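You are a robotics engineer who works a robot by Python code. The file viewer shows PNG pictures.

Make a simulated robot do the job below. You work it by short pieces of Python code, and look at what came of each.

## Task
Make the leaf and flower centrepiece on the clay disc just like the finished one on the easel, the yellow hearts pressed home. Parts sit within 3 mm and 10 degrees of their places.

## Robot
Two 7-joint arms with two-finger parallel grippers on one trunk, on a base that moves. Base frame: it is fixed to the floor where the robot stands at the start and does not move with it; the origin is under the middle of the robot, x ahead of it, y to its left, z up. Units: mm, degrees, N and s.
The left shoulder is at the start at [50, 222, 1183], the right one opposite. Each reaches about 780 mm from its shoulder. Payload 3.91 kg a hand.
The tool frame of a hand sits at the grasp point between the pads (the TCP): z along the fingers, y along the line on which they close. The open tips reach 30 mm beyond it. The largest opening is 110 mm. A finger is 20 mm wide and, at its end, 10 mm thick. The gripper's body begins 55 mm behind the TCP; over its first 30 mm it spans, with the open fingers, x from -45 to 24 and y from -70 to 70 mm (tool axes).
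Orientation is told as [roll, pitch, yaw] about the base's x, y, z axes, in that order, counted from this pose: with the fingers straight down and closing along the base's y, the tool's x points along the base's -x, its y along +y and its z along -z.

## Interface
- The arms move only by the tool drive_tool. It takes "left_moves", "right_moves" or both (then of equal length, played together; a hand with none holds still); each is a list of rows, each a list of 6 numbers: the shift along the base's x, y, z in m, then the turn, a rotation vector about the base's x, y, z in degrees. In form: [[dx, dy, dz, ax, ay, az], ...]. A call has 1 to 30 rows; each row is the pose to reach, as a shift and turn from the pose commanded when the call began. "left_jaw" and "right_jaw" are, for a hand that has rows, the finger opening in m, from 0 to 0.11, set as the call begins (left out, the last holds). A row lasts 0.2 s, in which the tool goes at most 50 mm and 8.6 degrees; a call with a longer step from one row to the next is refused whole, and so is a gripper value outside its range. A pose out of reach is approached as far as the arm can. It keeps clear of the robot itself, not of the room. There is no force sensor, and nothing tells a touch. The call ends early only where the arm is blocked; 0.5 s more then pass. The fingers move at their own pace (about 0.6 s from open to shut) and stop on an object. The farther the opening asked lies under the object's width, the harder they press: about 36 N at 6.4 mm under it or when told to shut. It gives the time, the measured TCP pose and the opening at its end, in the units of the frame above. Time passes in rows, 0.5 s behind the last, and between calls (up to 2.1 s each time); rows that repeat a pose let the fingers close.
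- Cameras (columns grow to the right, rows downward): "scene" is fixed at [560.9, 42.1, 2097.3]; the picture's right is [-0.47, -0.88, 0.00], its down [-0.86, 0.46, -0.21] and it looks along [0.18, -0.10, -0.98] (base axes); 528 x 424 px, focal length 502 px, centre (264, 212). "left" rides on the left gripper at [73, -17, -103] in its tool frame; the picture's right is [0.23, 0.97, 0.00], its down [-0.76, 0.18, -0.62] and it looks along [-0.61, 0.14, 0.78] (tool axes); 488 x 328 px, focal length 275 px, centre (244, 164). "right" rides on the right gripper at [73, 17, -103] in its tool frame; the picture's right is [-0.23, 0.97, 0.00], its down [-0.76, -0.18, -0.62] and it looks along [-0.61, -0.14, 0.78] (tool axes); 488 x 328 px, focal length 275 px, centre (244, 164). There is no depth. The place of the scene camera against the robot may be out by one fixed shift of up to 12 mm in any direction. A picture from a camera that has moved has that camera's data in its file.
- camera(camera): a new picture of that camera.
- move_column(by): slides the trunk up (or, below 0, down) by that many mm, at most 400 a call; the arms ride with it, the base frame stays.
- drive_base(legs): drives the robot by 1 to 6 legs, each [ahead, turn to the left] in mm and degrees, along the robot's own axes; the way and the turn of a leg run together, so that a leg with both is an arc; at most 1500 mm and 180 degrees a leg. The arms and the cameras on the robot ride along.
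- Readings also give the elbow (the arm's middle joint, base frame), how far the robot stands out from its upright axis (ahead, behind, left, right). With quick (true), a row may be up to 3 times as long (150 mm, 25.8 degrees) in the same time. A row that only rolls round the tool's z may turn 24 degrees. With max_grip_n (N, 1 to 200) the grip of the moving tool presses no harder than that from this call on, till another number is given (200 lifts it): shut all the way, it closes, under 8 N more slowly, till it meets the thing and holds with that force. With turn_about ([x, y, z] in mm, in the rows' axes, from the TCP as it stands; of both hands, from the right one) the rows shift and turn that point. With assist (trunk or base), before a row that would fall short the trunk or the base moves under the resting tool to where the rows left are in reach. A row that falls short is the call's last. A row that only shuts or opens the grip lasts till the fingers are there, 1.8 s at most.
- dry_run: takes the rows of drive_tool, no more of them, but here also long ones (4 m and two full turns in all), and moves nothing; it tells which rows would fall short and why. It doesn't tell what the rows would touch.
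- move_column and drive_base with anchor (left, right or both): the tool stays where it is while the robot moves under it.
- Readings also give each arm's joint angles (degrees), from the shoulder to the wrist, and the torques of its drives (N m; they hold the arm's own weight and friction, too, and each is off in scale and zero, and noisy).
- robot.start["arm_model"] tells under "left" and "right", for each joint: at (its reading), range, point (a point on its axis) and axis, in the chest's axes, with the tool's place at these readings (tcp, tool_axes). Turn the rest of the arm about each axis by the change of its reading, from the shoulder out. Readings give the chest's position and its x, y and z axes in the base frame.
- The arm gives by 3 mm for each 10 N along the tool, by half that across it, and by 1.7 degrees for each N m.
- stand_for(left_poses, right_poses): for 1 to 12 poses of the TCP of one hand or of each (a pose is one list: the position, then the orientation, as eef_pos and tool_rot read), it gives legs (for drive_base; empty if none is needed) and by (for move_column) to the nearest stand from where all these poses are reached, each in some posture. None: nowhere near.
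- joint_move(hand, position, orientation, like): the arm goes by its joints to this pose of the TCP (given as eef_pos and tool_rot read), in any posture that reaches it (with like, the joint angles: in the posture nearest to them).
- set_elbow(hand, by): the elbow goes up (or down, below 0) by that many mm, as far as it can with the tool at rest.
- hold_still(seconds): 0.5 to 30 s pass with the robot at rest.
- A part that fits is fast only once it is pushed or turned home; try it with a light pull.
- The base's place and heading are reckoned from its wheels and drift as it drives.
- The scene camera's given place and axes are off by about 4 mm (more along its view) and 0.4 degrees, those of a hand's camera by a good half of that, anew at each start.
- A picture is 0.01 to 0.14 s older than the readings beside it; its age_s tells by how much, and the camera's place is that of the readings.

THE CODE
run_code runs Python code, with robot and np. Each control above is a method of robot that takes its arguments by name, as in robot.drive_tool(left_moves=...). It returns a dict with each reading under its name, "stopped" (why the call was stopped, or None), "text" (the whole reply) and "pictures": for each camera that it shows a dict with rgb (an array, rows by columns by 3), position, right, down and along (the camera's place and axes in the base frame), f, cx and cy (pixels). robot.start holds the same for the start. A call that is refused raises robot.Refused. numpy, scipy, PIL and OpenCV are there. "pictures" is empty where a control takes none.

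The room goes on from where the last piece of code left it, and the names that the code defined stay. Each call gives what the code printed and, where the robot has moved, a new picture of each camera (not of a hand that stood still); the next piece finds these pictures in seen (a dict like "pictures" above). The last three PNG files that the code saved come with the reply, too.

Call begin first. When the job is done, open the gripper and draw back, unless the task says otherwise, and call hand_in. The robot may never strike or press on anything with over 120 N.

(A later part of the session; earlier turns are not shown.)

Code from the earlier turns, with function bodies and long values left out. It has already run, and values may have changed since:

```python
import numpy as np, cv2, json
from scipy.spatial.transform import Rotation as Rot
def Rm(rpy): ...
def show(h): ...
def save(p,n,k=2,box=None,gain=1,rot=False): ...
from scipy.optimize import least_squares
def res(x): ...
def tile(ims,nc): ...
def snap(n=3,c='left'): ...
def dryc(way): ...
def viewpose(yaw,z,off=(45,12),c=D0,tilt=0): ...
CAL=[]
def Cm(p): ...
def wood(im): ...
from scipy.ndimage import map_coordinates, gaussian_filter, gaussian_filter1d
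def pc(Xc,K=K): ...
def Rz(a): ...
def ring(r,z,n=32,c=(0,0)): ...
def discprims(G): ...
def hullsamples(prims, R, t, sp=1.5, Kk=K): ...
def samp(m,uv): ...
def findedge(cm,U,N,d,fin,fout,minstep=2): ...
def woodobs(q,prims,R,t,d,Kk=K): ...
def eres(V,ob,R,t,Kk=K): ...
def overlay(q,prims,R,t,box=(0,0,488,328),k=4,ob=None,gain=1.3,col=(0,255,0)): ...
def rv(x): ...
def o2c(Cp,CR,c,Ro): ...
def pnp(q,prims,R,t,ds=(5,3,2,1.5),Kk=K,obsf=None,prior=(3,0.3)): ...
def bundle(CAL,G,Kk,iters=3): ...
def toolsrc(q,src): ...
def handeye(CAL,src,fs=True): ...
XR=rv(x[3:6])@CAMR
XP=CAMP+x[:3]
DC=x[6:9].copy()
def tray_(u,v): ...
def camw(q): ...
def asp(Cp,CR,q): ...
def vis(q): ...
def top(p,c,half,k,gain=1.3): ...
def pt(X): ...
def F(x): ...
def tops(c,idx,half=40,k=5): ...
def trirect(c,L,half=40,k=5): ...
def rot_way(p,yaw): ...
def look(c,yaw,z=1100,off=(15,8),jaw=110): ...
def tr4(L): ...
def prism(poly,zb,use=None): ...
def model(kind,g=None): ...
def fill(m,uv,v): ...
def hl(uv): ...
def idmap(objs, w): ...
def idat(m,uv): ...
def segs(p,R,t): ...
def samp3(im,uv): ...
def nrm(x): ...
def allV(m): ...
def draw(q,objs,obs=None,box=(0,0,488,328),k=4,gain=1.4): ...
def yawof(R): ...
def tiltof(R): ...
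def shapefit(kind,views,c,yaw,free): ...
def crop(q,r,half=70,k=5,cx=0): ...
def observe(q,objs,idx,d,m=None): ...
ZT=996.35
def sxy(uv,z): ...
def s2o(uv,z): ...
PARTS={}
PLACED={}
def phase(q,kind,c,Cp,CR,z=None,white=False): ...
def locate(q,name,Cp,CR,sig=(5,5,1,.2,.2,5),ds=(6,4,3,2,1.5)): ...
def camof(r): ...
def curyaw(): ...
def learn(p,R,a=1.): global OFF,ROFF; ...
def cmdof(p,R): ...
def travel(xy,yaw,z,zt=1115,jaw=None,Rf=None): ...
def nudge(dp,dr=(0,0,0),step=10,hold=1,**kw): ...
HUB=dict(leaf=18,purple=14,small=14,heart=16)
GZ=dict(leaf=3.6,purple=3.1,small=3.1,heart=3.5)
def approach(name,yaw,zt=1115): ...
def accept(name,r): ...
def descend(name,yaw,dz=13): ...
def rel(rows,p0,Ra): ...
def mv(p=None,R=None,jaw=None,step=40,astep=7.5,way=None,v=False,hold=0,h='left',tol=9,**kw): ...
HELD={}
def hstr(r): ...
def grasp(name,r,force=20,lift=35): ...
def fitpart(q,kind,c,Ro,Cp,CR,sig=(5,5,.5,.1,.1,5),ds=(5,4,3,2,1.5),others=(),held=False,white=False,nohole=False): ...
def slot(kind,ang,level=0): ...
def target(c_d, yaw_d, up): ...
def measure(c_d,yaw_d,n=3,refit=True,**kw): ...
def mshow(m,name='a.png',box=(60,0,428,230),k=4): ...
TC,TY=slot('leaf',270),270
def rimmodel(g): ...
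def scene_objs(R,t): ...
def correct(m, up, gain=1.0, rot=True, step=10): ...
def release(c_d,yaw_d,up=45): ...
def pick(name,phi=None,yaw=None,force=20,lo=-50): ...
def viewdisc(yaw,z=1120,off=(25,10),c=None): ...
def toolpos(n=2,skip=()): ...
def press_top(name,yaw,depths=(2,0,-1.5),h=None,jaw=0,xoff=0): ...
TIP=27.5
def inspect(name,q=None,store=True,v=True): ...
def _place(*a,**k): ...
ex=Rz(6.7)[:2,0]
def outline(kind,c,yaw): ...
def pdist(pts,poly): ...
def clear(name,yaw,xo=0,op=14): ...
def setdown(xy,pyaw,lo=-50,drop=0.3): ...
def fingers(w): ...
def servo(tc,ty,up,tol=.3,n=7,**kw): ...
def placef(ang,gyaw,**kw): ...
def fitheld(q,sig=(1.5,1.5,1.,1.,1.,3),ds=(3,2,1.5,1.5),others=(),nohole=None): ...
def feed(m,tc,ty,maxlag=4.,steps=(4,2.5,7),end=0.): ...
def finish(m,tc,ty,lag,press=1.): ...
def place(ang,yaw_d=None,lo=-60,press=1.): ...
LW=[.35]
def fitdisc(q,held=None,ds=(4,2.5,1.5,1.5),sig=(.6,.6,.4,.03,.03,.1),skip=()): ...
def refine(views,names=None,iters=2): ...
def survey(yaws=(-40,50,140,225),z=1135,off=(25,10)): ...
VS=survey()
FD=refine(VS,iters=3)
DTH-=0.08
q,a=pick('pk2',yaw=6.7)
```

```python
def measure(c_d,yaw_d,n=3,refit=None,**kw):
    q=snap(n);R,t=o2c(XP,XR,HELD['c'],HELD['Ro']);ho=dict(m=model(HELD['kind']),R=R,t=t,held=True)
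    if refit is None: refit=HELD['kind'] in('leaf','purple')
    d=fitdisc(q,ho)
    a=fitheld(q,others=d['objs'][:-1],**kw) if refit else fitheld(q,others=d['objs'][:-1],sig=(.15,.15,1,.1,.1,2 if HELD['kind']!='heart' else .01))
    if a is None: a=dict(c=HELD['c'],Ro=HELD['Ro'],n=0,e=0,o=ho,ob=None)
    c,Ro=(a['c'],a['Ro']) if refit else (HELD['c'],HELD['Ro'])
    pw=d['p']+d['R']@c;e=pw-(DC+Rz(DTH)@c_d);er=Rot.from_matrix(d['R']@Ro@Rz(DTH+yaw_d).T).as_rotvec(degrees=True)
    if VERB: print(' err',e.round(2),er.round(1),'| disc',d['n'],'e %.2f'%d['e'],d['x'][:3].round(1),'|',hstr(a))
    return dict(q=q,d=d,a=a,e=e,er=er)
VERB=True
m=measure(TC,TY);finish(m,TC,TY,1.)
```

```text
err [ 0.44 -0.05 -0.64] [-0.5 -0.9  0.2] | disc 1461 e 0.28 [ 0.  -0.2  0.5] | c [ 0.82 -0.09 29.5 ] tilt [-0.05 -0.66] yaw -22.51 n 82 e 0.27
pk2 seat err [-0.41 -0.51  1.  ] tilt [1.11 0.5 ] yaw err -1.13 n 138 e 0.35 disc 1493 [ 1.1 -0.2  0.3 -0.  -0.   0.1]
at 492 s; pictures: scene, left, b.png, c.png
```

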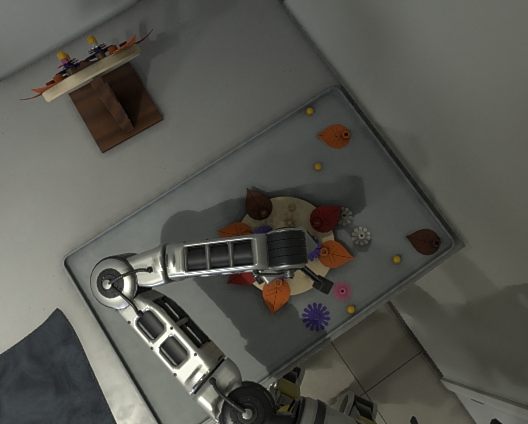

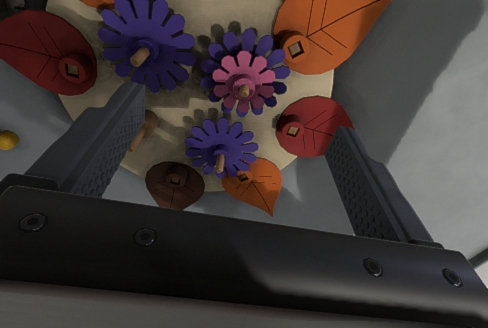

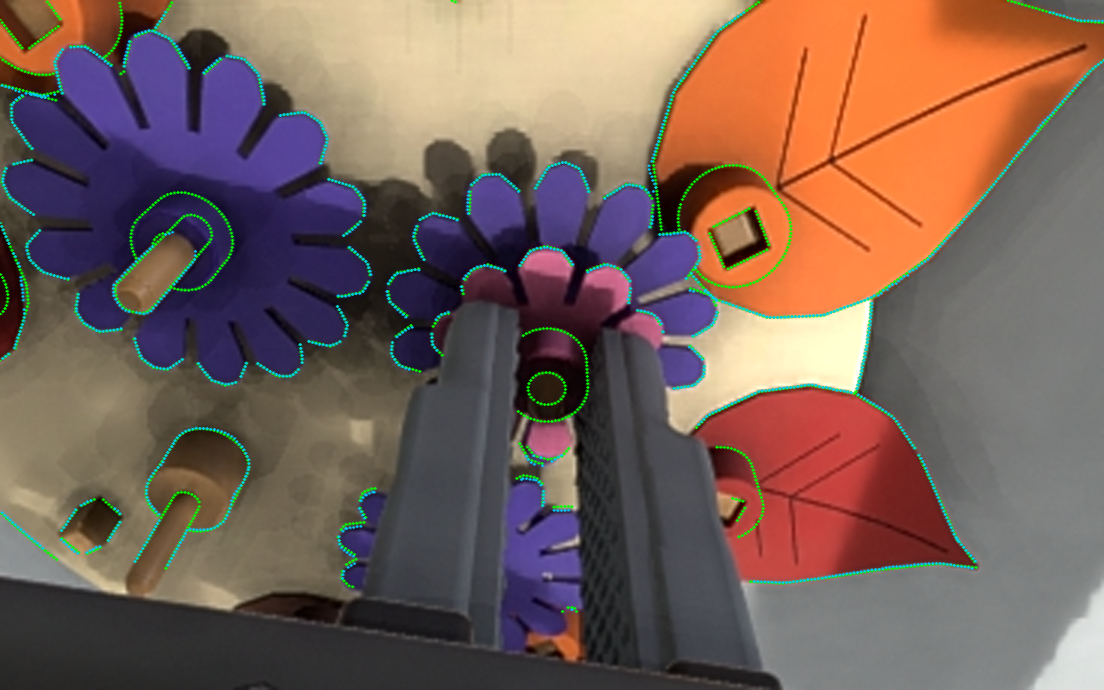

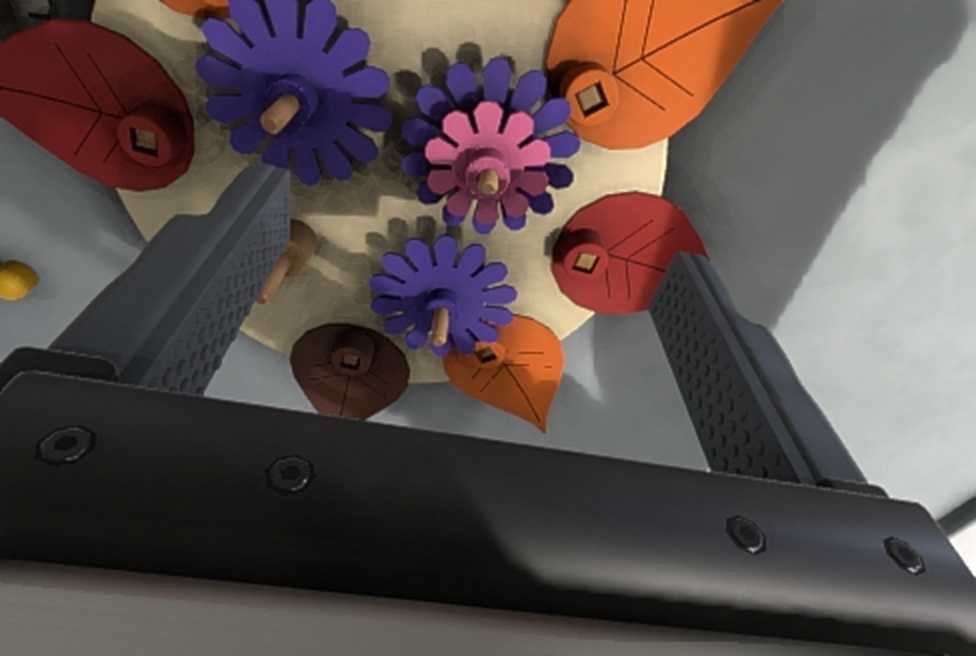

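```python
def nominal(n): P=PLACED[n];P['c']=P['tc'].copy();P['Ro']=Rz(yawof(P['Ro']))
for n in('pk2','puA','puC'): nominal(n)
_segs0=segs
def segs(p,R,t):
    if p['k']=='prism' and p.get('toponly'):
        V=p['V'];n=len(V)//2;pp=dict(p);pp['V']=np.r_[V[:n],V[:n]]
        a,b,fr,U,N=_segs0(pp,R,t);return a%n,b%n,fr,U,N
    return _segs0(p,R,t)
_obs0=observe
def observe(q,objs,idx,d,m=None):
    m=idmap(objs,q['w']) if m is None else m
    out=_obs0(q,objs,[i for i in idx if not objs[i].get('white')],d,m)
    ts=np.arange(-d-2.5,d+2.51,0.25);L_=q['rgb'].mean(2)
    for i in idx:
        o=objs[i]
        if not o.get('white'): continue
        L=[];off=0
        for j,p in enumerate(o['m']):
            n=len(p['V']);off+=n
            if j==1 or (j==2 and o.get('nohole')): continue
            a,b,fr,U,N=segs(dict(p,toponly=1),o['R'],o['t']);v=(i+1)*100+j
            o2=idat(m,U+3*N);ok=(idat(m,U-.8*N)==v)&(idat(m,U-2*N)//100==i+1)&(U[:,0]>4)&(U[:,0]<484)&(U[:,1]>4)&(idat(m,U+1.2*N)!=1)&(o2!=1)
            ok&=(o2==v-1) if j==2 else (o2//100!=i+1)
            if not ok.any(): continue
            a,b,fr,U,N=[x[ok] for x in (a,b,fr,U,N)]
            pr=samp(L_,U[:,None]+ts[None,:,None]*N[:,None])*(1 if j==2 else -1)
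            g=gaussian_filter1d(pr,2,axis=1,order=1,mode='nearest')*4
            gw=g*np.exp(-(ts/(1.5*d))**2)[None];gw[:,np.abs(ts)>d]=-1e9
            jj=gw.argmax(1);ii=np.arange(len(jj));w=np.clip(g-0.4*g[ii,jj][:,None],0,None)*(np.abs(ts[None]-ts[jj][:,None])<=1.25)
            E=U+((w*ts).sum(1)/(w.sum(1)+1e-9))[:,None]*N;ok=(g[ii,jj]>4)&(np.abs(ts[jj])<d-.01)
            L.append([a[ok]+off-n,b[ok]+off-n,fr[ok],E[ok],N[ok],np.full(ok.sum(),j)])
        out[i]=[np.concatenate(x) for x in zip(*L)] if L else None
    return out
print(clear('w1',52))
q,r=approach('w1',52);a=crop(q,r,55,8)
for qq in (CAL[1],CAL[2],CAL[4],CAL[8]):
    for nm in('w1','w2'):
        rr=locate(qq,nm,*camw(qq),sig=(5,5,3,.1,.1,5))
        if rr: print(nm,rr['c'].round(2),yawof(rr['Ro']).round(1),rr['n'],rr['e'].round(2))
save(a,'a.png',1)
```

```text
{}
w1 hover [ 629.  -222.9  998.2] 12.0 172 0.14
w1 [ 629.69 -223.91  996.86] 12.0 36 0.13
w2 [ 686.28 -209.62  998.04] 15.0 155 0.16
code45:10: RuntimeWarning: Mean of empty slice.
  v=(v-v[ok].mean())*ok
numpy/_core/_methods.py:144: RuntimeWarning: invalid value encountered in divide
  ret = ret.dtype.type(ret / rcount)
code42:35: RuntimeWarning: invalid value encountered in cast
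  def fill(m,uv,v): cv2.fillPoly(m,[np.round((np.clip(uv,-2000,2500)*2-.5)*8).astype(np.int32)],int(v),8,3)
Traceback (most recent call last):
  File "code50", line 9, in fitpart
    ob=observe(q,objs,[0],d)[0]
       ~~~~~~~^^^^^^^^^^^^^^
  File "code74", line 12, in observe
    m=idmap(objs,q['w']) if m is None else m
      ~~~~~^^^^^^^^^^^^^
  File "code42", line 53, in idmap
    if p['k']=='hull': fill(m,hl(uv),v)
                              ~~^^^^
  File "code42", line 36, in hl
    def hl(uv): return uv[ConvexHull(uv).vertices]
                          ~~~~~~~~~~^^^^
ValueError: Points cannot contain NaN
at 494 s; pictures: scene, left
```

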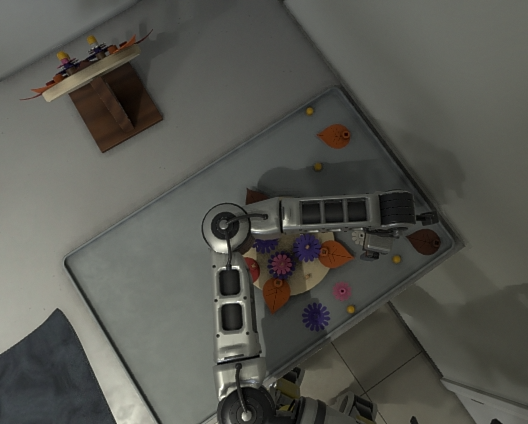

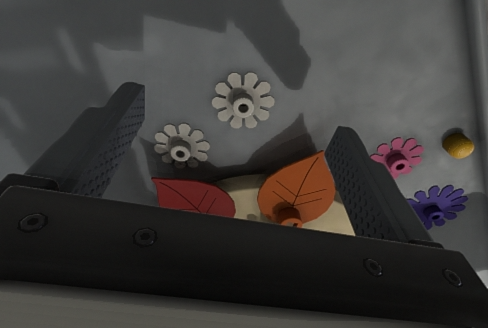

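```python
_obs1=observe
def observe(q,objs,idx,d,m=None):
    out=_obs1(q,objs,idx,d,m)
    for i,ob in out.items():
        if ob is not None and objs[i].get('white'): ob[3]=ob[3]-0.3*ob[4]*(ob[5]==0)[:,None]
    return out
r=locate(q,'w1',*camw(q),sig=(5,5,3,.1,.1,5));print(r['c'],r['e'])
q,a=pick('w1',yaw=52);save(crop(q,a,60,8),'a.png',1);placef(45,200);nominal('w1')
```

```text
[ 629.4292024  -222.01019158  996.22562632] 0.16332502225112683
w1 hover [ 630.1 -222.7  995.3] 11.9 169 0.15
w1 low [ 629.33 -223.01  996.63] 12.0 199 0.17 to go [ -0.31  -0.61 -12.67]
 open   c [-0.63 -0.03 30.28] tilt [0.07 0.06] yaw -40.32 n 125 e 0.19
 lifted c [ 0.21  0.19 30.02] tilt [-0.06 -7.34] yaw -42.84 n 39 e 0.30 w 13.0
 err [-1.17  0.59 26.47] [0.6 0.3 0.1] | disc 1406 e 0.27 [-1.4  0.  -0.2] | c [ 0.48  0.32 29.66] tilt [ 0.08 -7.3 ] yaw -41.62 n 87 e 0.47
 err [ 0.21 -0.15 19.54] [-0.1  0.1  0.2] | disc 1452 e 0.29 [-0.4  0.6 -1. ] | c [ 0.53  0.22 29.58] tilt [ 0.02 -7.31] yaw -42.08 n 91 e 0.47
 err [-0.41  0.03 15.35] [-0.1  0.1  0.1] | disc 1475 e 0.29 [-0.6  0.2 -0. ] | c [ 0.57  0.22 29.39] tilt [ 0.06 -7.29] yaw -41.86 n 90 e 0.48
 err [-0.36 -0.04 12.25] [-0.1  0.1  0.1] | disc 1489 e 0.30 [0.  0.7 0.2] | c [ 0.62  0.26 29.33] tilt [ 0.06 -7.29] yaw -41.78 n 92 e 0.48
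 err [-0.21  0.36  6.4 ] [-0.1  0.   0.1] | disc 1522 e 0.30 [ 0.1 -0.1 -0.2] | c [ 0.44  0.3  29.74] tilt [ 0.09 -7.3 ] yaw -41.62 n 89 e 0.47
 err [-0.16  0.43  1.2 ] [0. 0. 0.] | disc 1519 e 0.32 [-0.5  0.2  0.4] | c [ 0.37  0.25 29.76] tilt [ 0.06 -7.3 ] yaw -41.85 n 91 e 0.45
 err [-0.23  0.46  0.01] [-0.1 -0.1  0.1] | disc 1522 e 0.31 [-1.1  0.1 -0.2] | c [ 0.37  0.26 29.74] tilt [ 0.06 -7.3 ] yaw -41.85 n 91 e 0.44
w1 seat err [0.03 0.43 0.1 ] tilt [0.14 0.26] yaw err -0.04 n 147 e 0.21 disc 1452 [-1.2 -0.1  0.2 -0.  -0.   0.1]
at 516 s; pictures: scene, left, a.png, b.png, c.png
```

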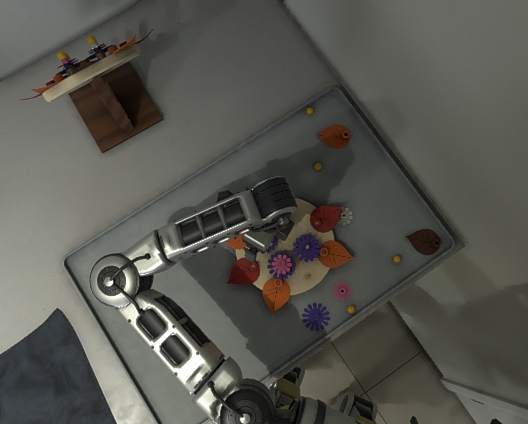

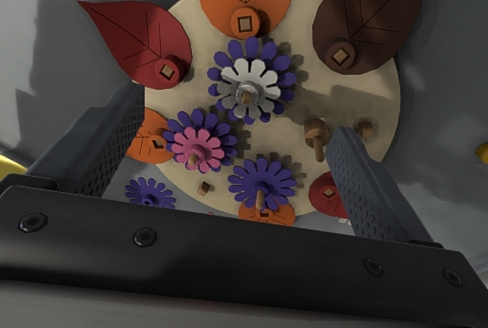

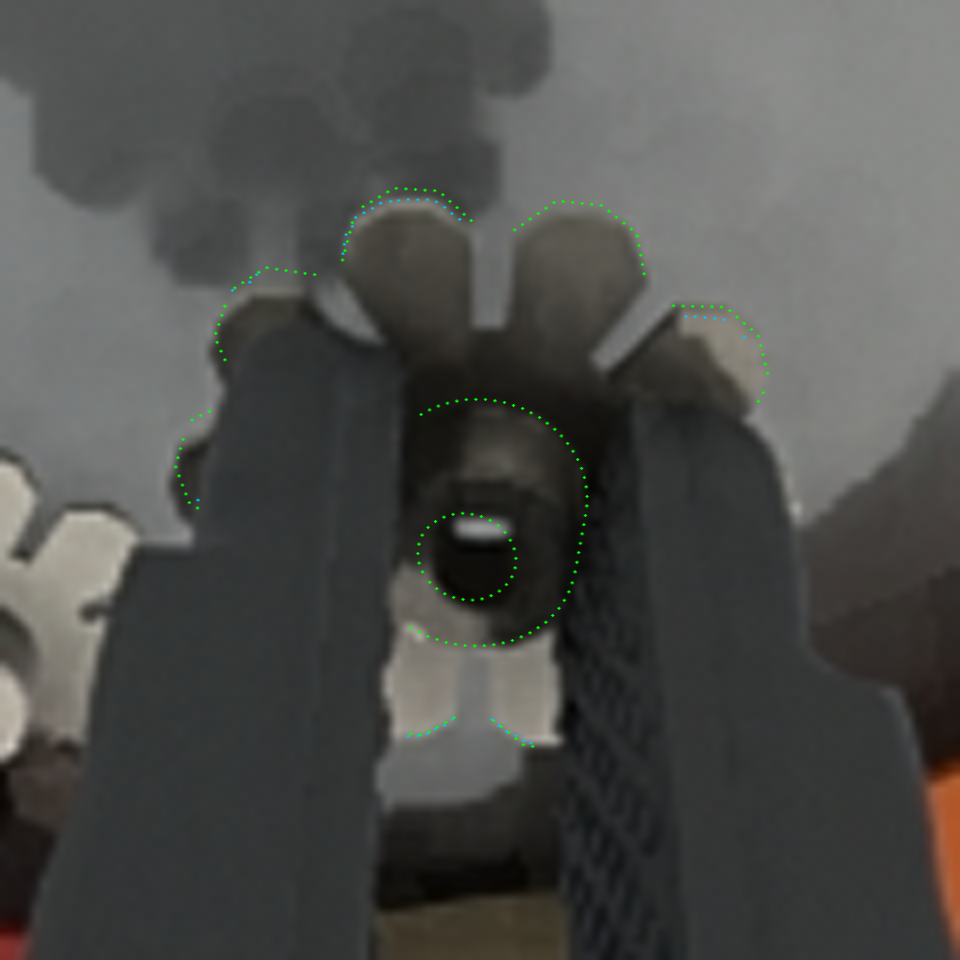

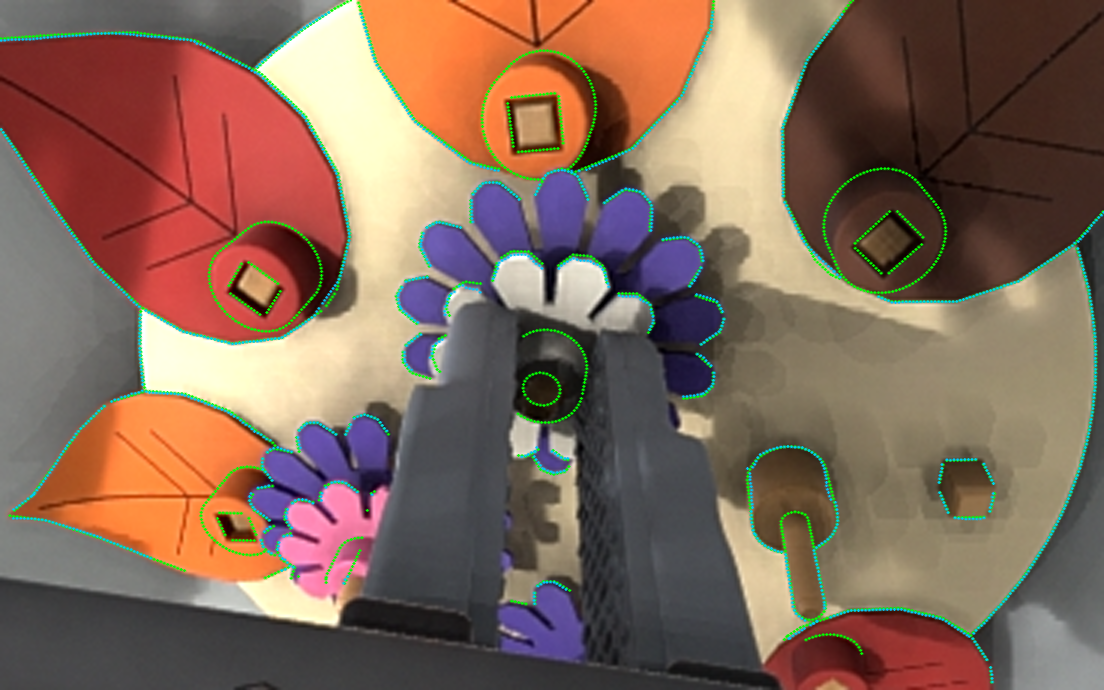

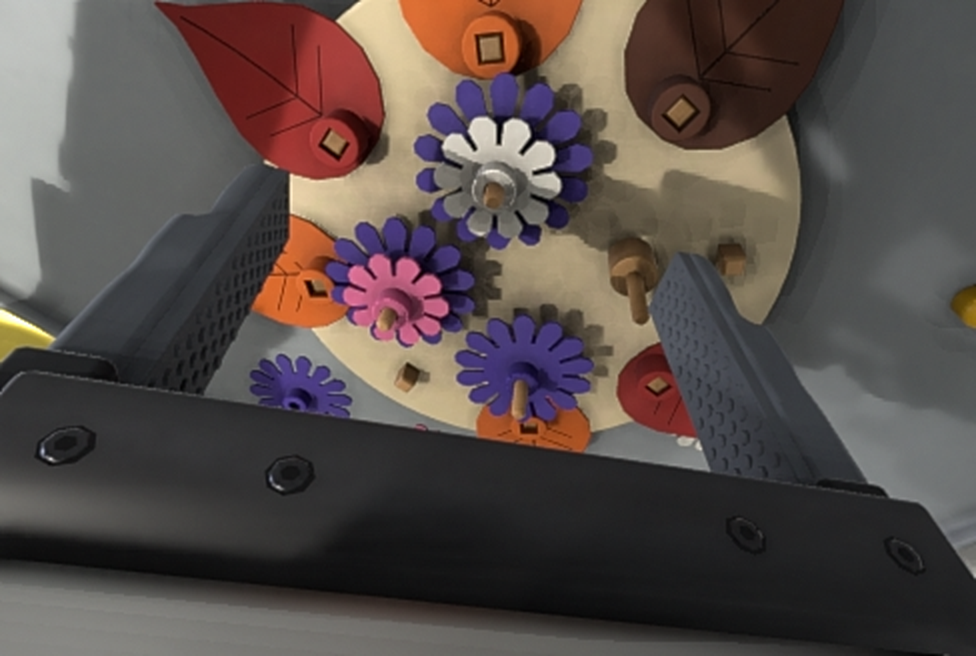

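```python
def grasp(name,r,force=20,lift=35,xo=0.,slide=None):
    k=PARTS[name]['kind']
    nudge(r['d'],r['dr'],step=5,hold=1)
    HELD.clear();HELD.update(name=name,kind=k,c=r['tool'][0],Ro=r['tool'][1])
    q=snap(2);a=fitheld(q,sig=(1.5,1.5,.7 if k!='heart' else .2,.1,.1,2 if k!='heart' else .01));print(' open  ',hstr(a))
    if a['c'][2]>r['tool'][0][2]+2.5: nudge([0,0,20]);raise RuntimeError('did not get down')
    HELD.update(c=a['c']*[1,0,1]-[0,0,.2],Ro=a['Ro'])
    mv(jaw=0,hold=6,max_grip_n=force)
    if slide is not None: nudge([0,0,2.5],step=2,hold=0);nudge(np.r_[slide,0],step=6,hold=0)
    nudge([0,0,lift],step=12,hold=1)
    q=snap(3)
    a=fitheld(q) if k in('leaf','purple') else fitheld(q,sig=(.7,.3,.15,.15,.1,1 if k!='heart' else .01))
    print(' lifted',hstr(a),'w',q['w'])
    if name[0]!='w' or (a['n']>60 and a['e']<.3): HELD.update(c=a['c'],Ro=a['Ro'])
    return q,a
def descend(name,yaw,dz=13,xo=0.,op=14):
    v=PARTS[name];k=v['kind'];R=Rm([0,0,yaw]);sh_=R@[xo,0,0]
    mv(*cmdof(np.r_[v['c'],ZT+GZ[k]+TIP+dz]+sh_,R),jaw=HUB[k]+op,step=15,hold=3)
    q=snap(2);tp,tR=toolsrc(q,'avg');learn(tp,tR,.5)
    r=fitpart(q,k,[*v['c'],ZT],Rz(v['yaw']),*camw(q),sig=(3,3,.7 if k!='heart' else .15,.15,.15,3 if k!='heart' else .01),ds=(4,3,2,1.5),white=name[0]=='w')
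    d=r['c']+[0,0,GZ[k]+TIP]+sh_-tp
    print(name,'low',r['c'].round(2),yawof(r['Ro']).round(1),r['n'],r['e'].round(2),'to go',d.round(2))
    r['d']=d;r['tool']=(tR.T@(r['c']-tp-d),tR.T@r['Ro']);r['dr']=Rot.from_matrix(R@tR.T).as_rotvec(degrees=True)
    return q,r
q,r=approach('w2',48.5);accept('w2',r)
for y in (40,45,48.5,52,57): print(y,[clear('w2',y,xo,10) for xo in (0,3,4)])
save(q,'a.png',3,gain=1.4)
```

```text
w2 hover [ 686.5 -210.   995.8] 14.8 169 0.17
40 [{'disc': 11.4, 'r1': -0.9}, {'r1': 2.1}, {'r1': 3.1}]
45 [{'r1': 1.0}, {'r1': 4.0}, {'r1': 5.0}]
48.5 [{'r1': 0.3}, {'r1': 3.1}, {'r1': 4.1}]
52 [{'r1': -0.2}, {'r1': 2.3}, {'r1': 3.3}]
57 [{'r1': -0.7}, {'r1': 1.3}, {'r1': 2.2}]
at 521 s; pictures: scene, left, a.png
```

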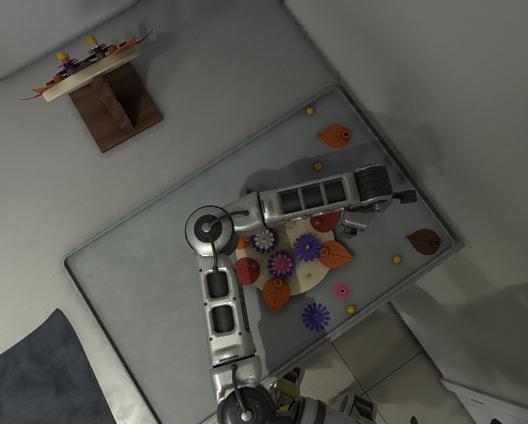

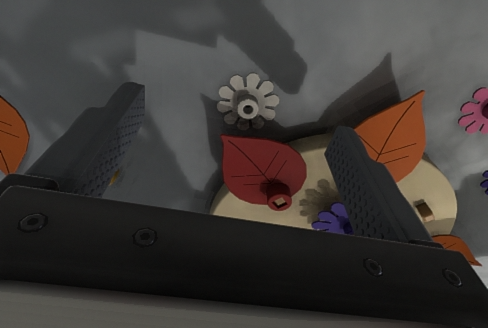

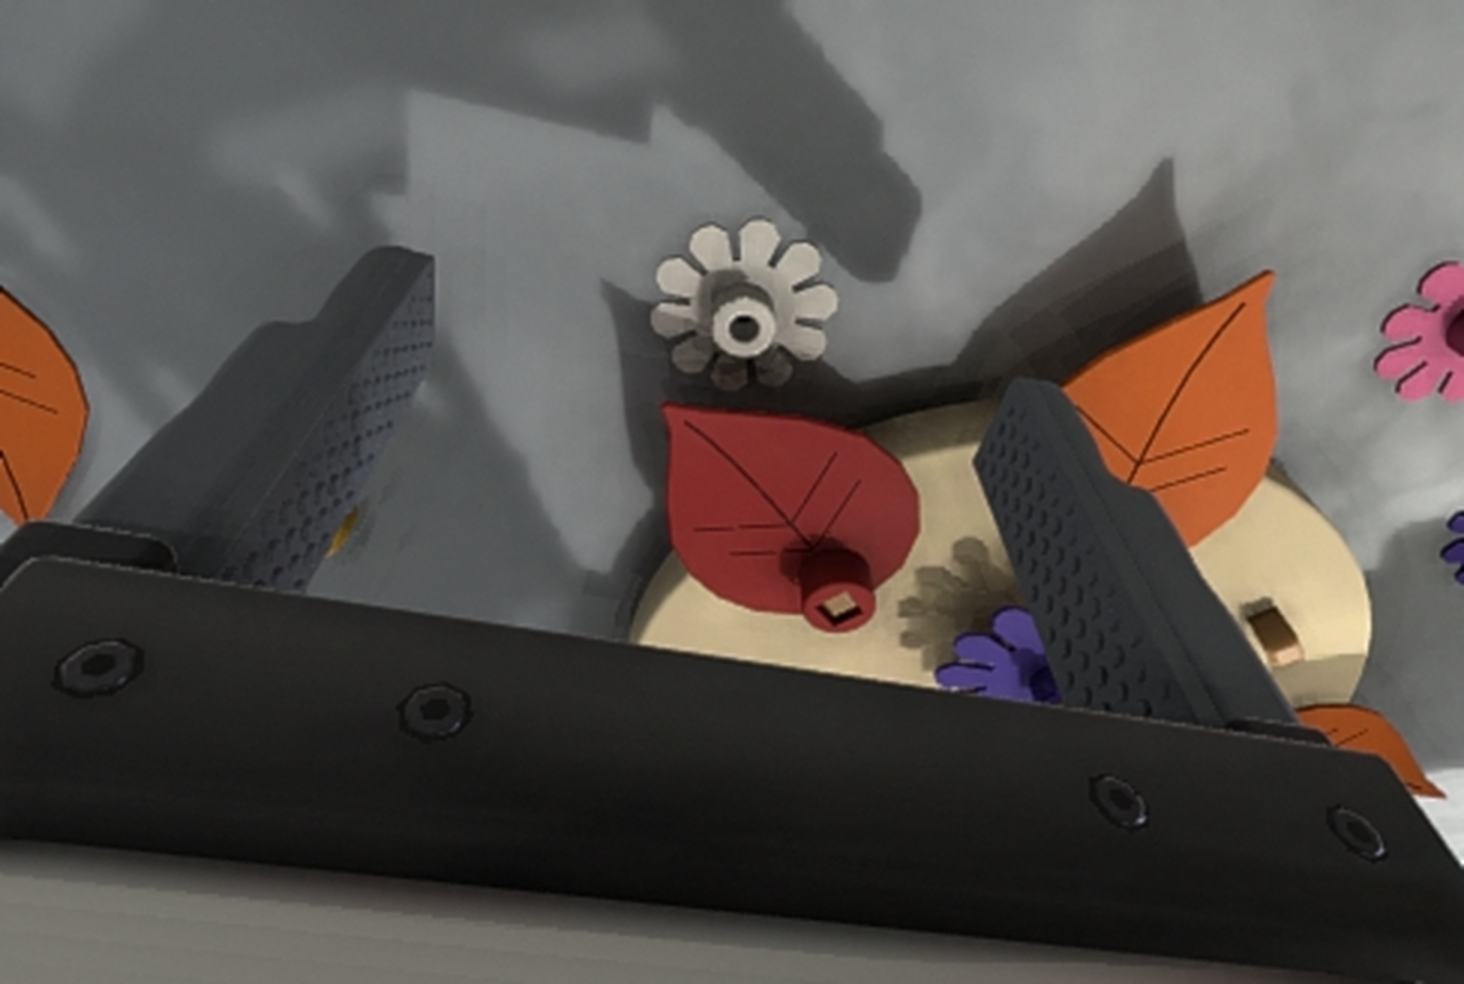

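```python
R=Rm([0,0,45]);mv(*cmdof(np.r_[PARTS['w2']['c'],1066]+R@[4,0,0],R),jaw=24,hold=4)
q,r=descend('w2',45,xo=3.8,op=10);save(crop(q,r,80,6),'a.png',1)
assert np.linalg.norm(r['d'][:2])<2 and r['e']<.35
q,a=grasp('w2',r,slide=(R@[20,0,0])[:2]);save(crop(q,a,60,8),'a.png',1)
VERB=True
placef(225,60);nominal('w2')
```

```text
w2 low [ 686.67 -210.08  995.73] 14.6 106 0.31 to go [  0.34  -1.4  -13.75]
 open   c [-2.71  0.28 31.19] tilt [-0.09 -0.01] yaw -30.22 n 91 e 0.31
 lifted c [-2.54  0.07 30.94] tilt [-0.12 -0.03] yaw -28.82 n 21 e 0.47 w 12.8
 err [ 0.27  1.93 25.28] [ 0.1 -0.  -0. ] | disc 1222 e 0.24 [-0.1  0.9 -0.3] | c [-1.84 -0.21 29.14] tilt [-0.15 -0.03] yaw -29.97 n 66 e 0.24
 err [ 0.07  0.7  19.55] [ 0.1  0.  -0. ] | disc 1222 e 0.23 [0.2 0.6 0.2] | c [-1.87 -0.21 29.22] tilt [-0.14 -0.02] yaw -30.02 n 68 e 0.26
 err [ 0.44 -0.54 19.5 ] [ 0. -0. -0.] | disc 1221 e 0.24 [ 0.6 -0.3 -0.4] | c [-1.87 -0.21 29.22] tilt [-0.15 -0.03] yaw -30.01 n 68 e 0.30
 err [ 0.37 -0.24 19.59] [ 0. -0.  0.] | disc 1221 e 0.23 [ 0.5  0.  -0.3] | c [-1.9  -0.21 29.27] tilt [-0.15 -0.03] yaw -30.04 n 68 e 0.29
 err [-0.25 -0.06 18.95] [ 0.1 -0.1 -0. ] | disc 1225 e 0.23 [-0.2 -0.3  0.8] | c [-1.78 -0.22 29.05] tilt [-0.14 -0.02] yaw -30.01 n 67 e 0.27
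 err [-0.23  0.46 14.96] [0. 0. 0.] | disc 1222 e 0.23 [-0.3  0.4 -0.3] | c [-1.78 -0.25 29.01] tilt [-0.15 -0.03] yaw -29.99 n 67 e 0.28
 err [ 0.27 -0.   12.39] [0. 0. 0.] | disc 1231 e 0.23 [-0.7  0.4  0.7] | c [-1.72 -0.22 28.88] tilt [-0.14 -0.03] yaw -30.03 n 68 e 0.29
 err [0.09 0.19 6.03] [0.1 0.1 0. ] | disc 1226 e 0.24 [-0.2  0.6 -0.5] | c [-1.96 -0.15 29.45] tilt [-0.15 -0.03] yaw -29.96 n 69 e 0.26
 err [ 0.18  0.01 -0.32] [-0.  0.  0.] | disc 1218 e 0.24 [ 0.6  0.6 -0.2] | c [-1.92 -0.21 29.26] tilt [-0.15 -0.02] yaw -30.03 n 75 e 0.26
w2 seat err [-0.17 -0.77 -0.07] tilt [ 0.  -0.3] yaw err -0.25 n 149 e 0.15 disc 1358 [ 0.4  0.6 -0.7  0.  -0.  -0. ]
at 542 s; pictures: scene, left, a.png, b.png, c.png
```

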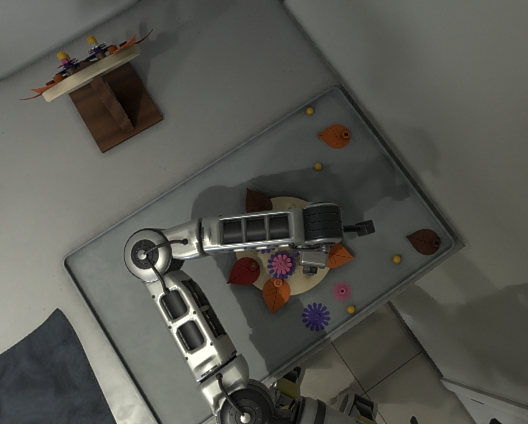

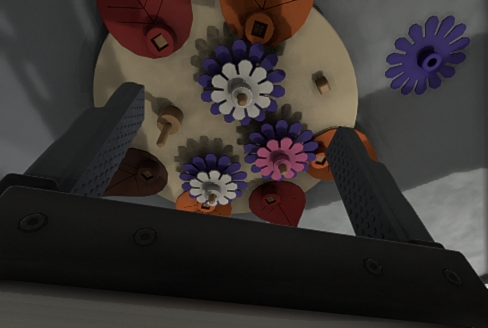

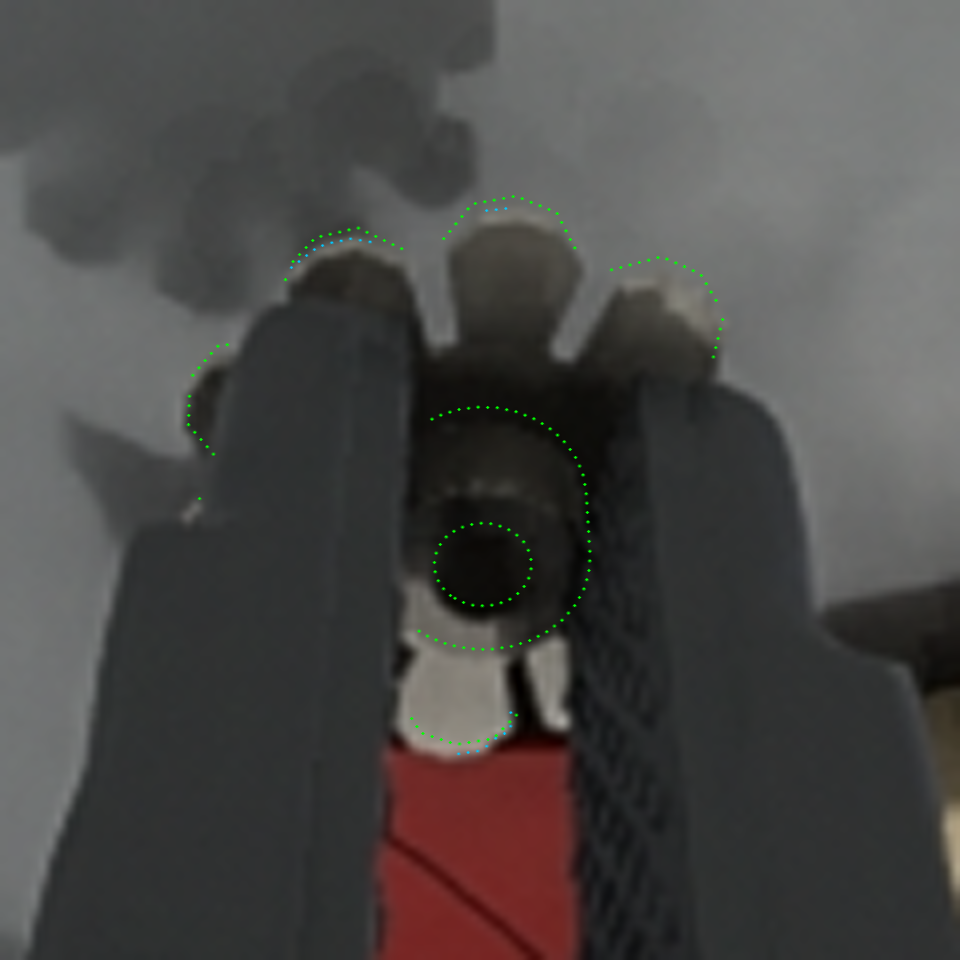

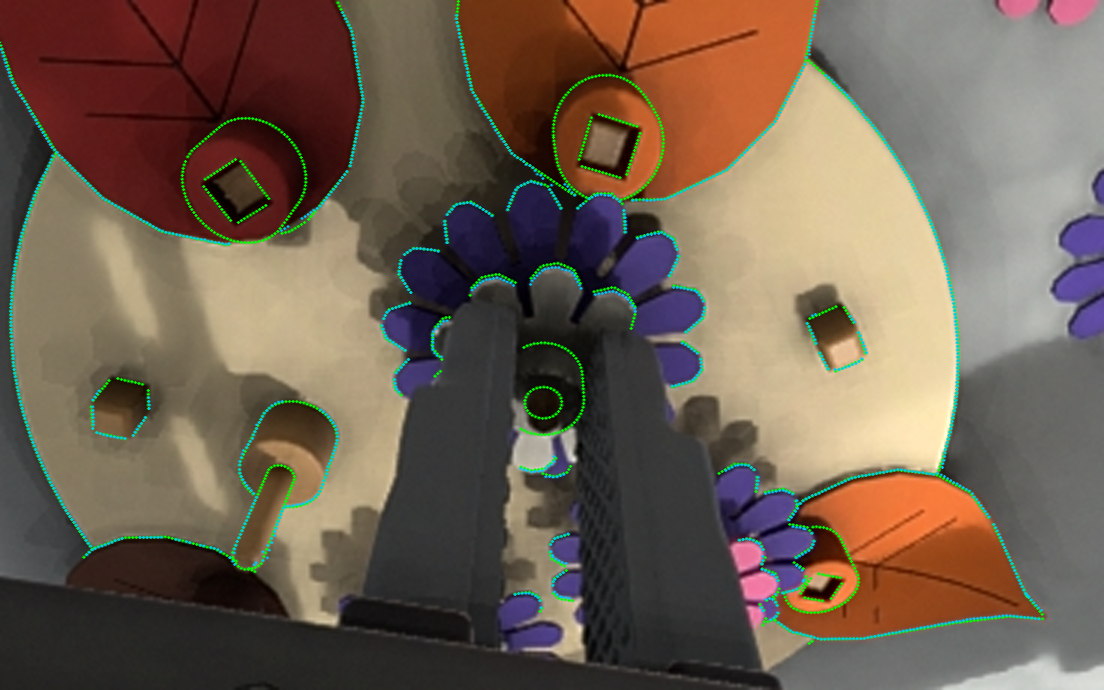

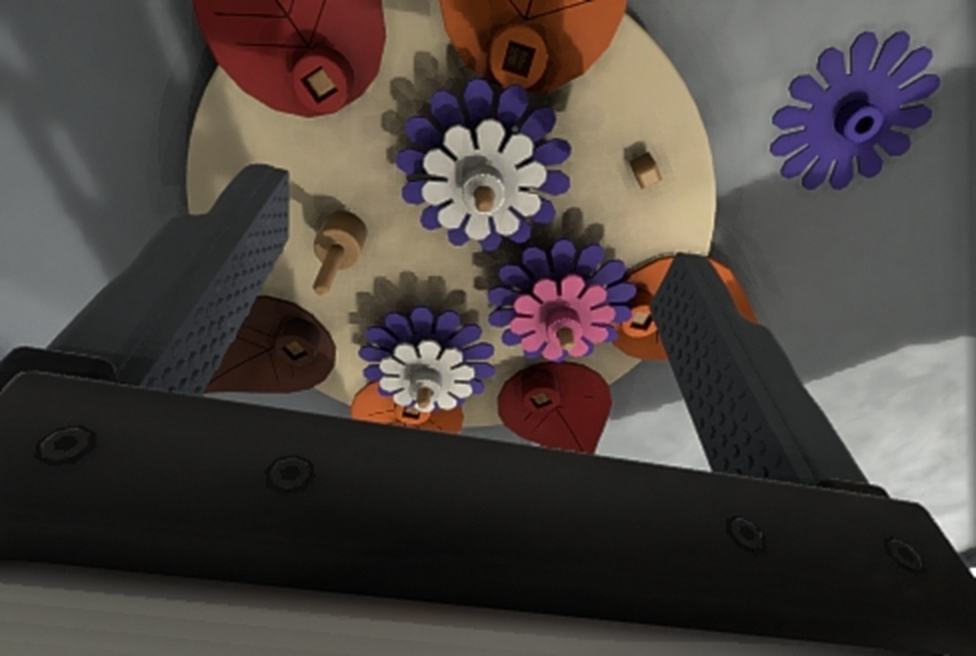

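```python
qs=[]
for xy,y,z in [((560,-290),-60,1100),((545,-300),-100,1085),((520,-170),-85,1090),((520,-250),0,1090)]:
    travel(xy,y,z,jaw=100);q=snap(2);learn(*toolsrc(q,'avg'),.5);qs.append(q);show('left')
save(tile([top(asp(*camw(q),q),(550,-360,1010),75,5,1.6) for q in qs[:2]]+[top(asp(*camw(qs[3]),qs[3]),(510,-260,1010),75,5,1.6),top(asp(*camw(qs[2]),qs[2]),(510,-150,1010),75,5,1.6)],2),'a.png',1)
save(qs[1],'b.png',3,gain=1.5)
```

```text
left [560.3, -289.6, 1100.4] [-0.4, 0.0, -60.1] w 100.2 q [88.6, 18.9, -78.6, 88.7, -91.4, 100.5, -118.9] elb [686.6, -37.3, 1238.2] stop None t 545.9
left [545.6, -298.6, 1087.4] [-0.1, -0.2, -100.0] w 100.2 q [87.6, 16.3, -80.0, 87.4, -92.7, 99.0, -157.6] elb [682.2, -46.1, 1231.6] stop None t 547.8
left [520.7, -172.2, 1091.1] [-0.4, 0.0, -85.0] w 100.2 q [90.6, 33.1, -81.3, 121.0, -84.6, 97.2, -125.0] elb [724.8, 27.3, 1241.1] stop None t 549.4
left [521.3, -249.8, 1089.4] [0.1, -0.1, 0.1] w 100.2 q [94.4, 21.9, -87.1, 102.0, -85.0, 93.7, -47.9] elb [700.3, -22.9, 1260.4] stop None t 552.7
at 553 s; pictures: scene, left, a.png, b.png
```

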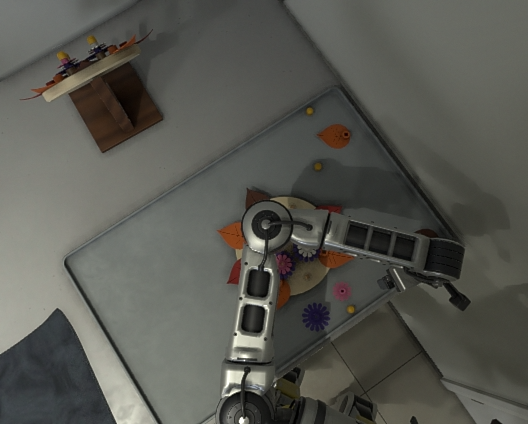

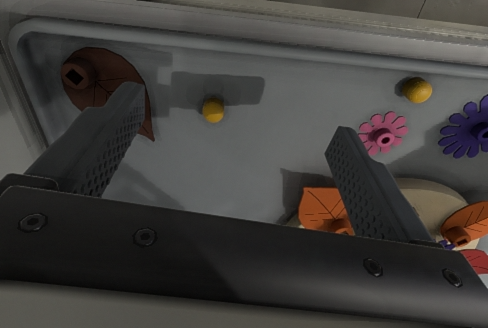

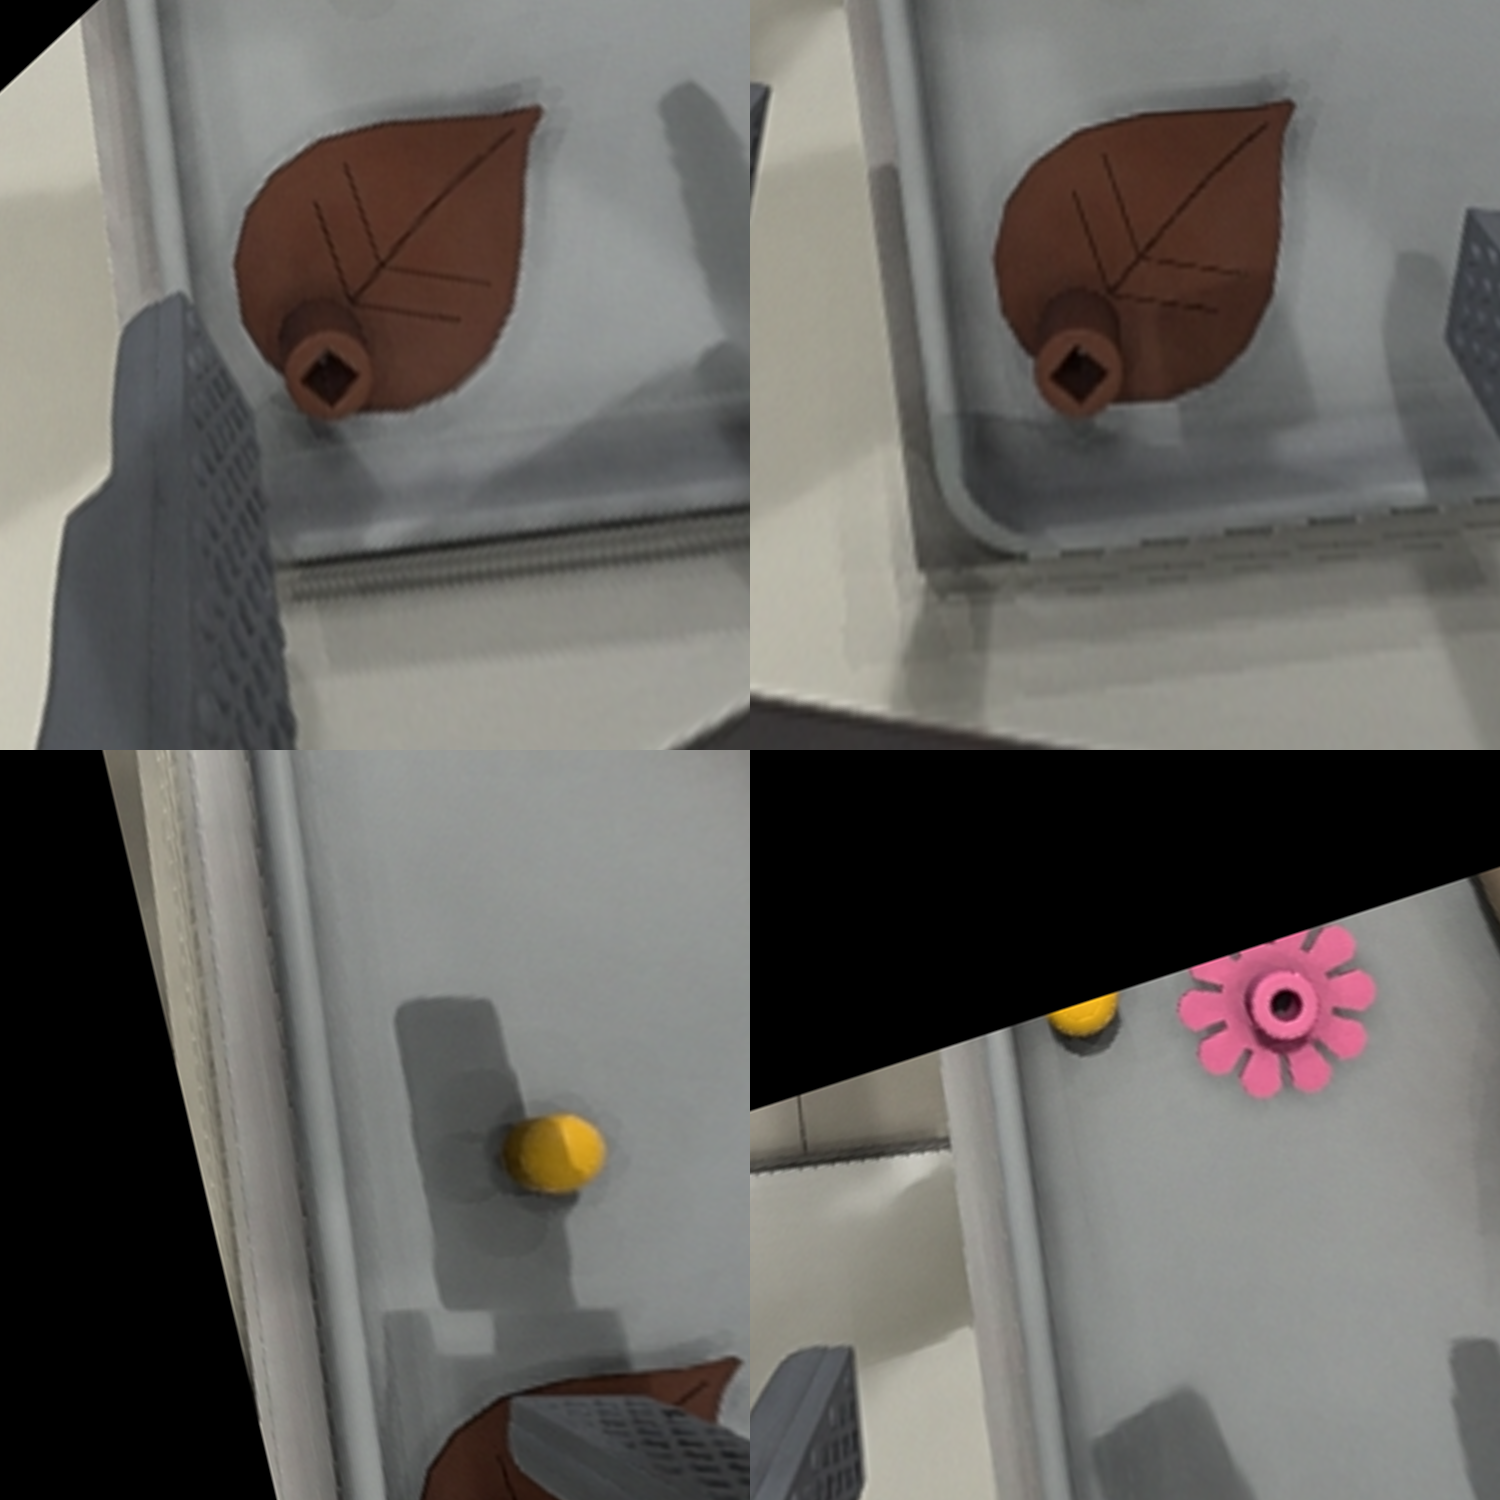

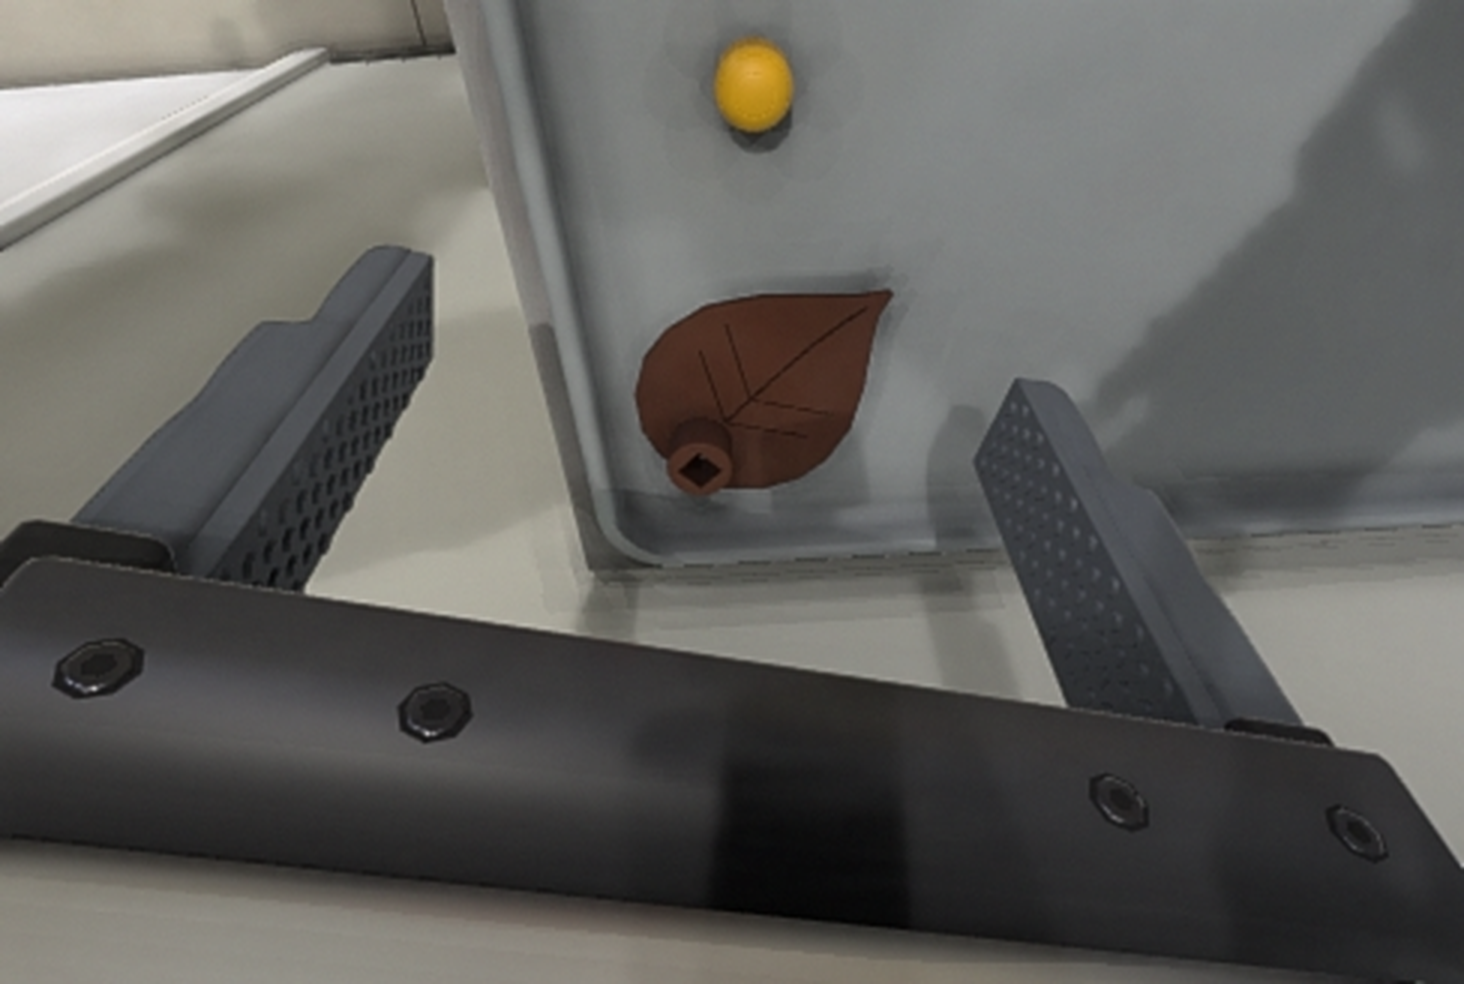

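```python
r=locate(qs[1],'bB',*camw(qs[1]));accept('bB',r);print(r['c'],yawof(r['Ro']),r['e'])
Rb=Rm([0,-10,-83.3]);print('tool z',Rb[:,2])
def tiltpose(name,R,gz,side=(0,0)):
    v=PARTS[name];return np.r_[v['c']+side,ZT+gz+4]-R[:,2]*(TIP-4)
pb=tiltpose('bB',Rb,5.3,ex*1.0)
travel(pb[:2]+[0,15],-83.3,1075,Rf=Rb,jaw=25);q=snap(1);learn(*toolsrc(q,'avg'),.7)
mv(*cmdof(pb+[0,0,15],Rb),step=8,hold=2)
q=snap(3);tp,tR=toolsrc(q,'avg');learn(tp,tR,.5)
r=fitpart(q,'leaf',[*PARTS['bB']['c'],ZT],Rz(PARTS['bB']['yaw']),*camw(q),sig=(3,3,.7,.15,.15,3),ds=(4,3,2,1.5))
accept('bB',r);d=tiltpose('bB',Rb,5.3,ex*1.0)+[0,0,r['c'][2]-ZT]-tp;print(r['c'].round(2),r['e'],d.round(2),q['w'])
save(draw(q,r['objs'],None,(100,0,400,220),5,1.7),'a.png',1);show('left')
```

```text
[ 540.92139269 -359.41455973  996.60582135] 50.35482292872172 0.17479544302202693
tool z [ 0.02025966 -0.17246227 -0.98480775]
[ 540.76 -359.19  996.9 ] 0.2567989926467555 [  1.53  -1.4  -14.1 ] 25.3
left [539.9, -354.5, 1044.4] [0.3, -10.1, -83.4] w 25.3 q [87.8, 12.2, -88.3, 81.7, -98.7, 83.0, -142.0] elb [666.8, -65.9, 1227.4] stop None t 557.9
at 558 s; pictures: scene, left, a.png
```

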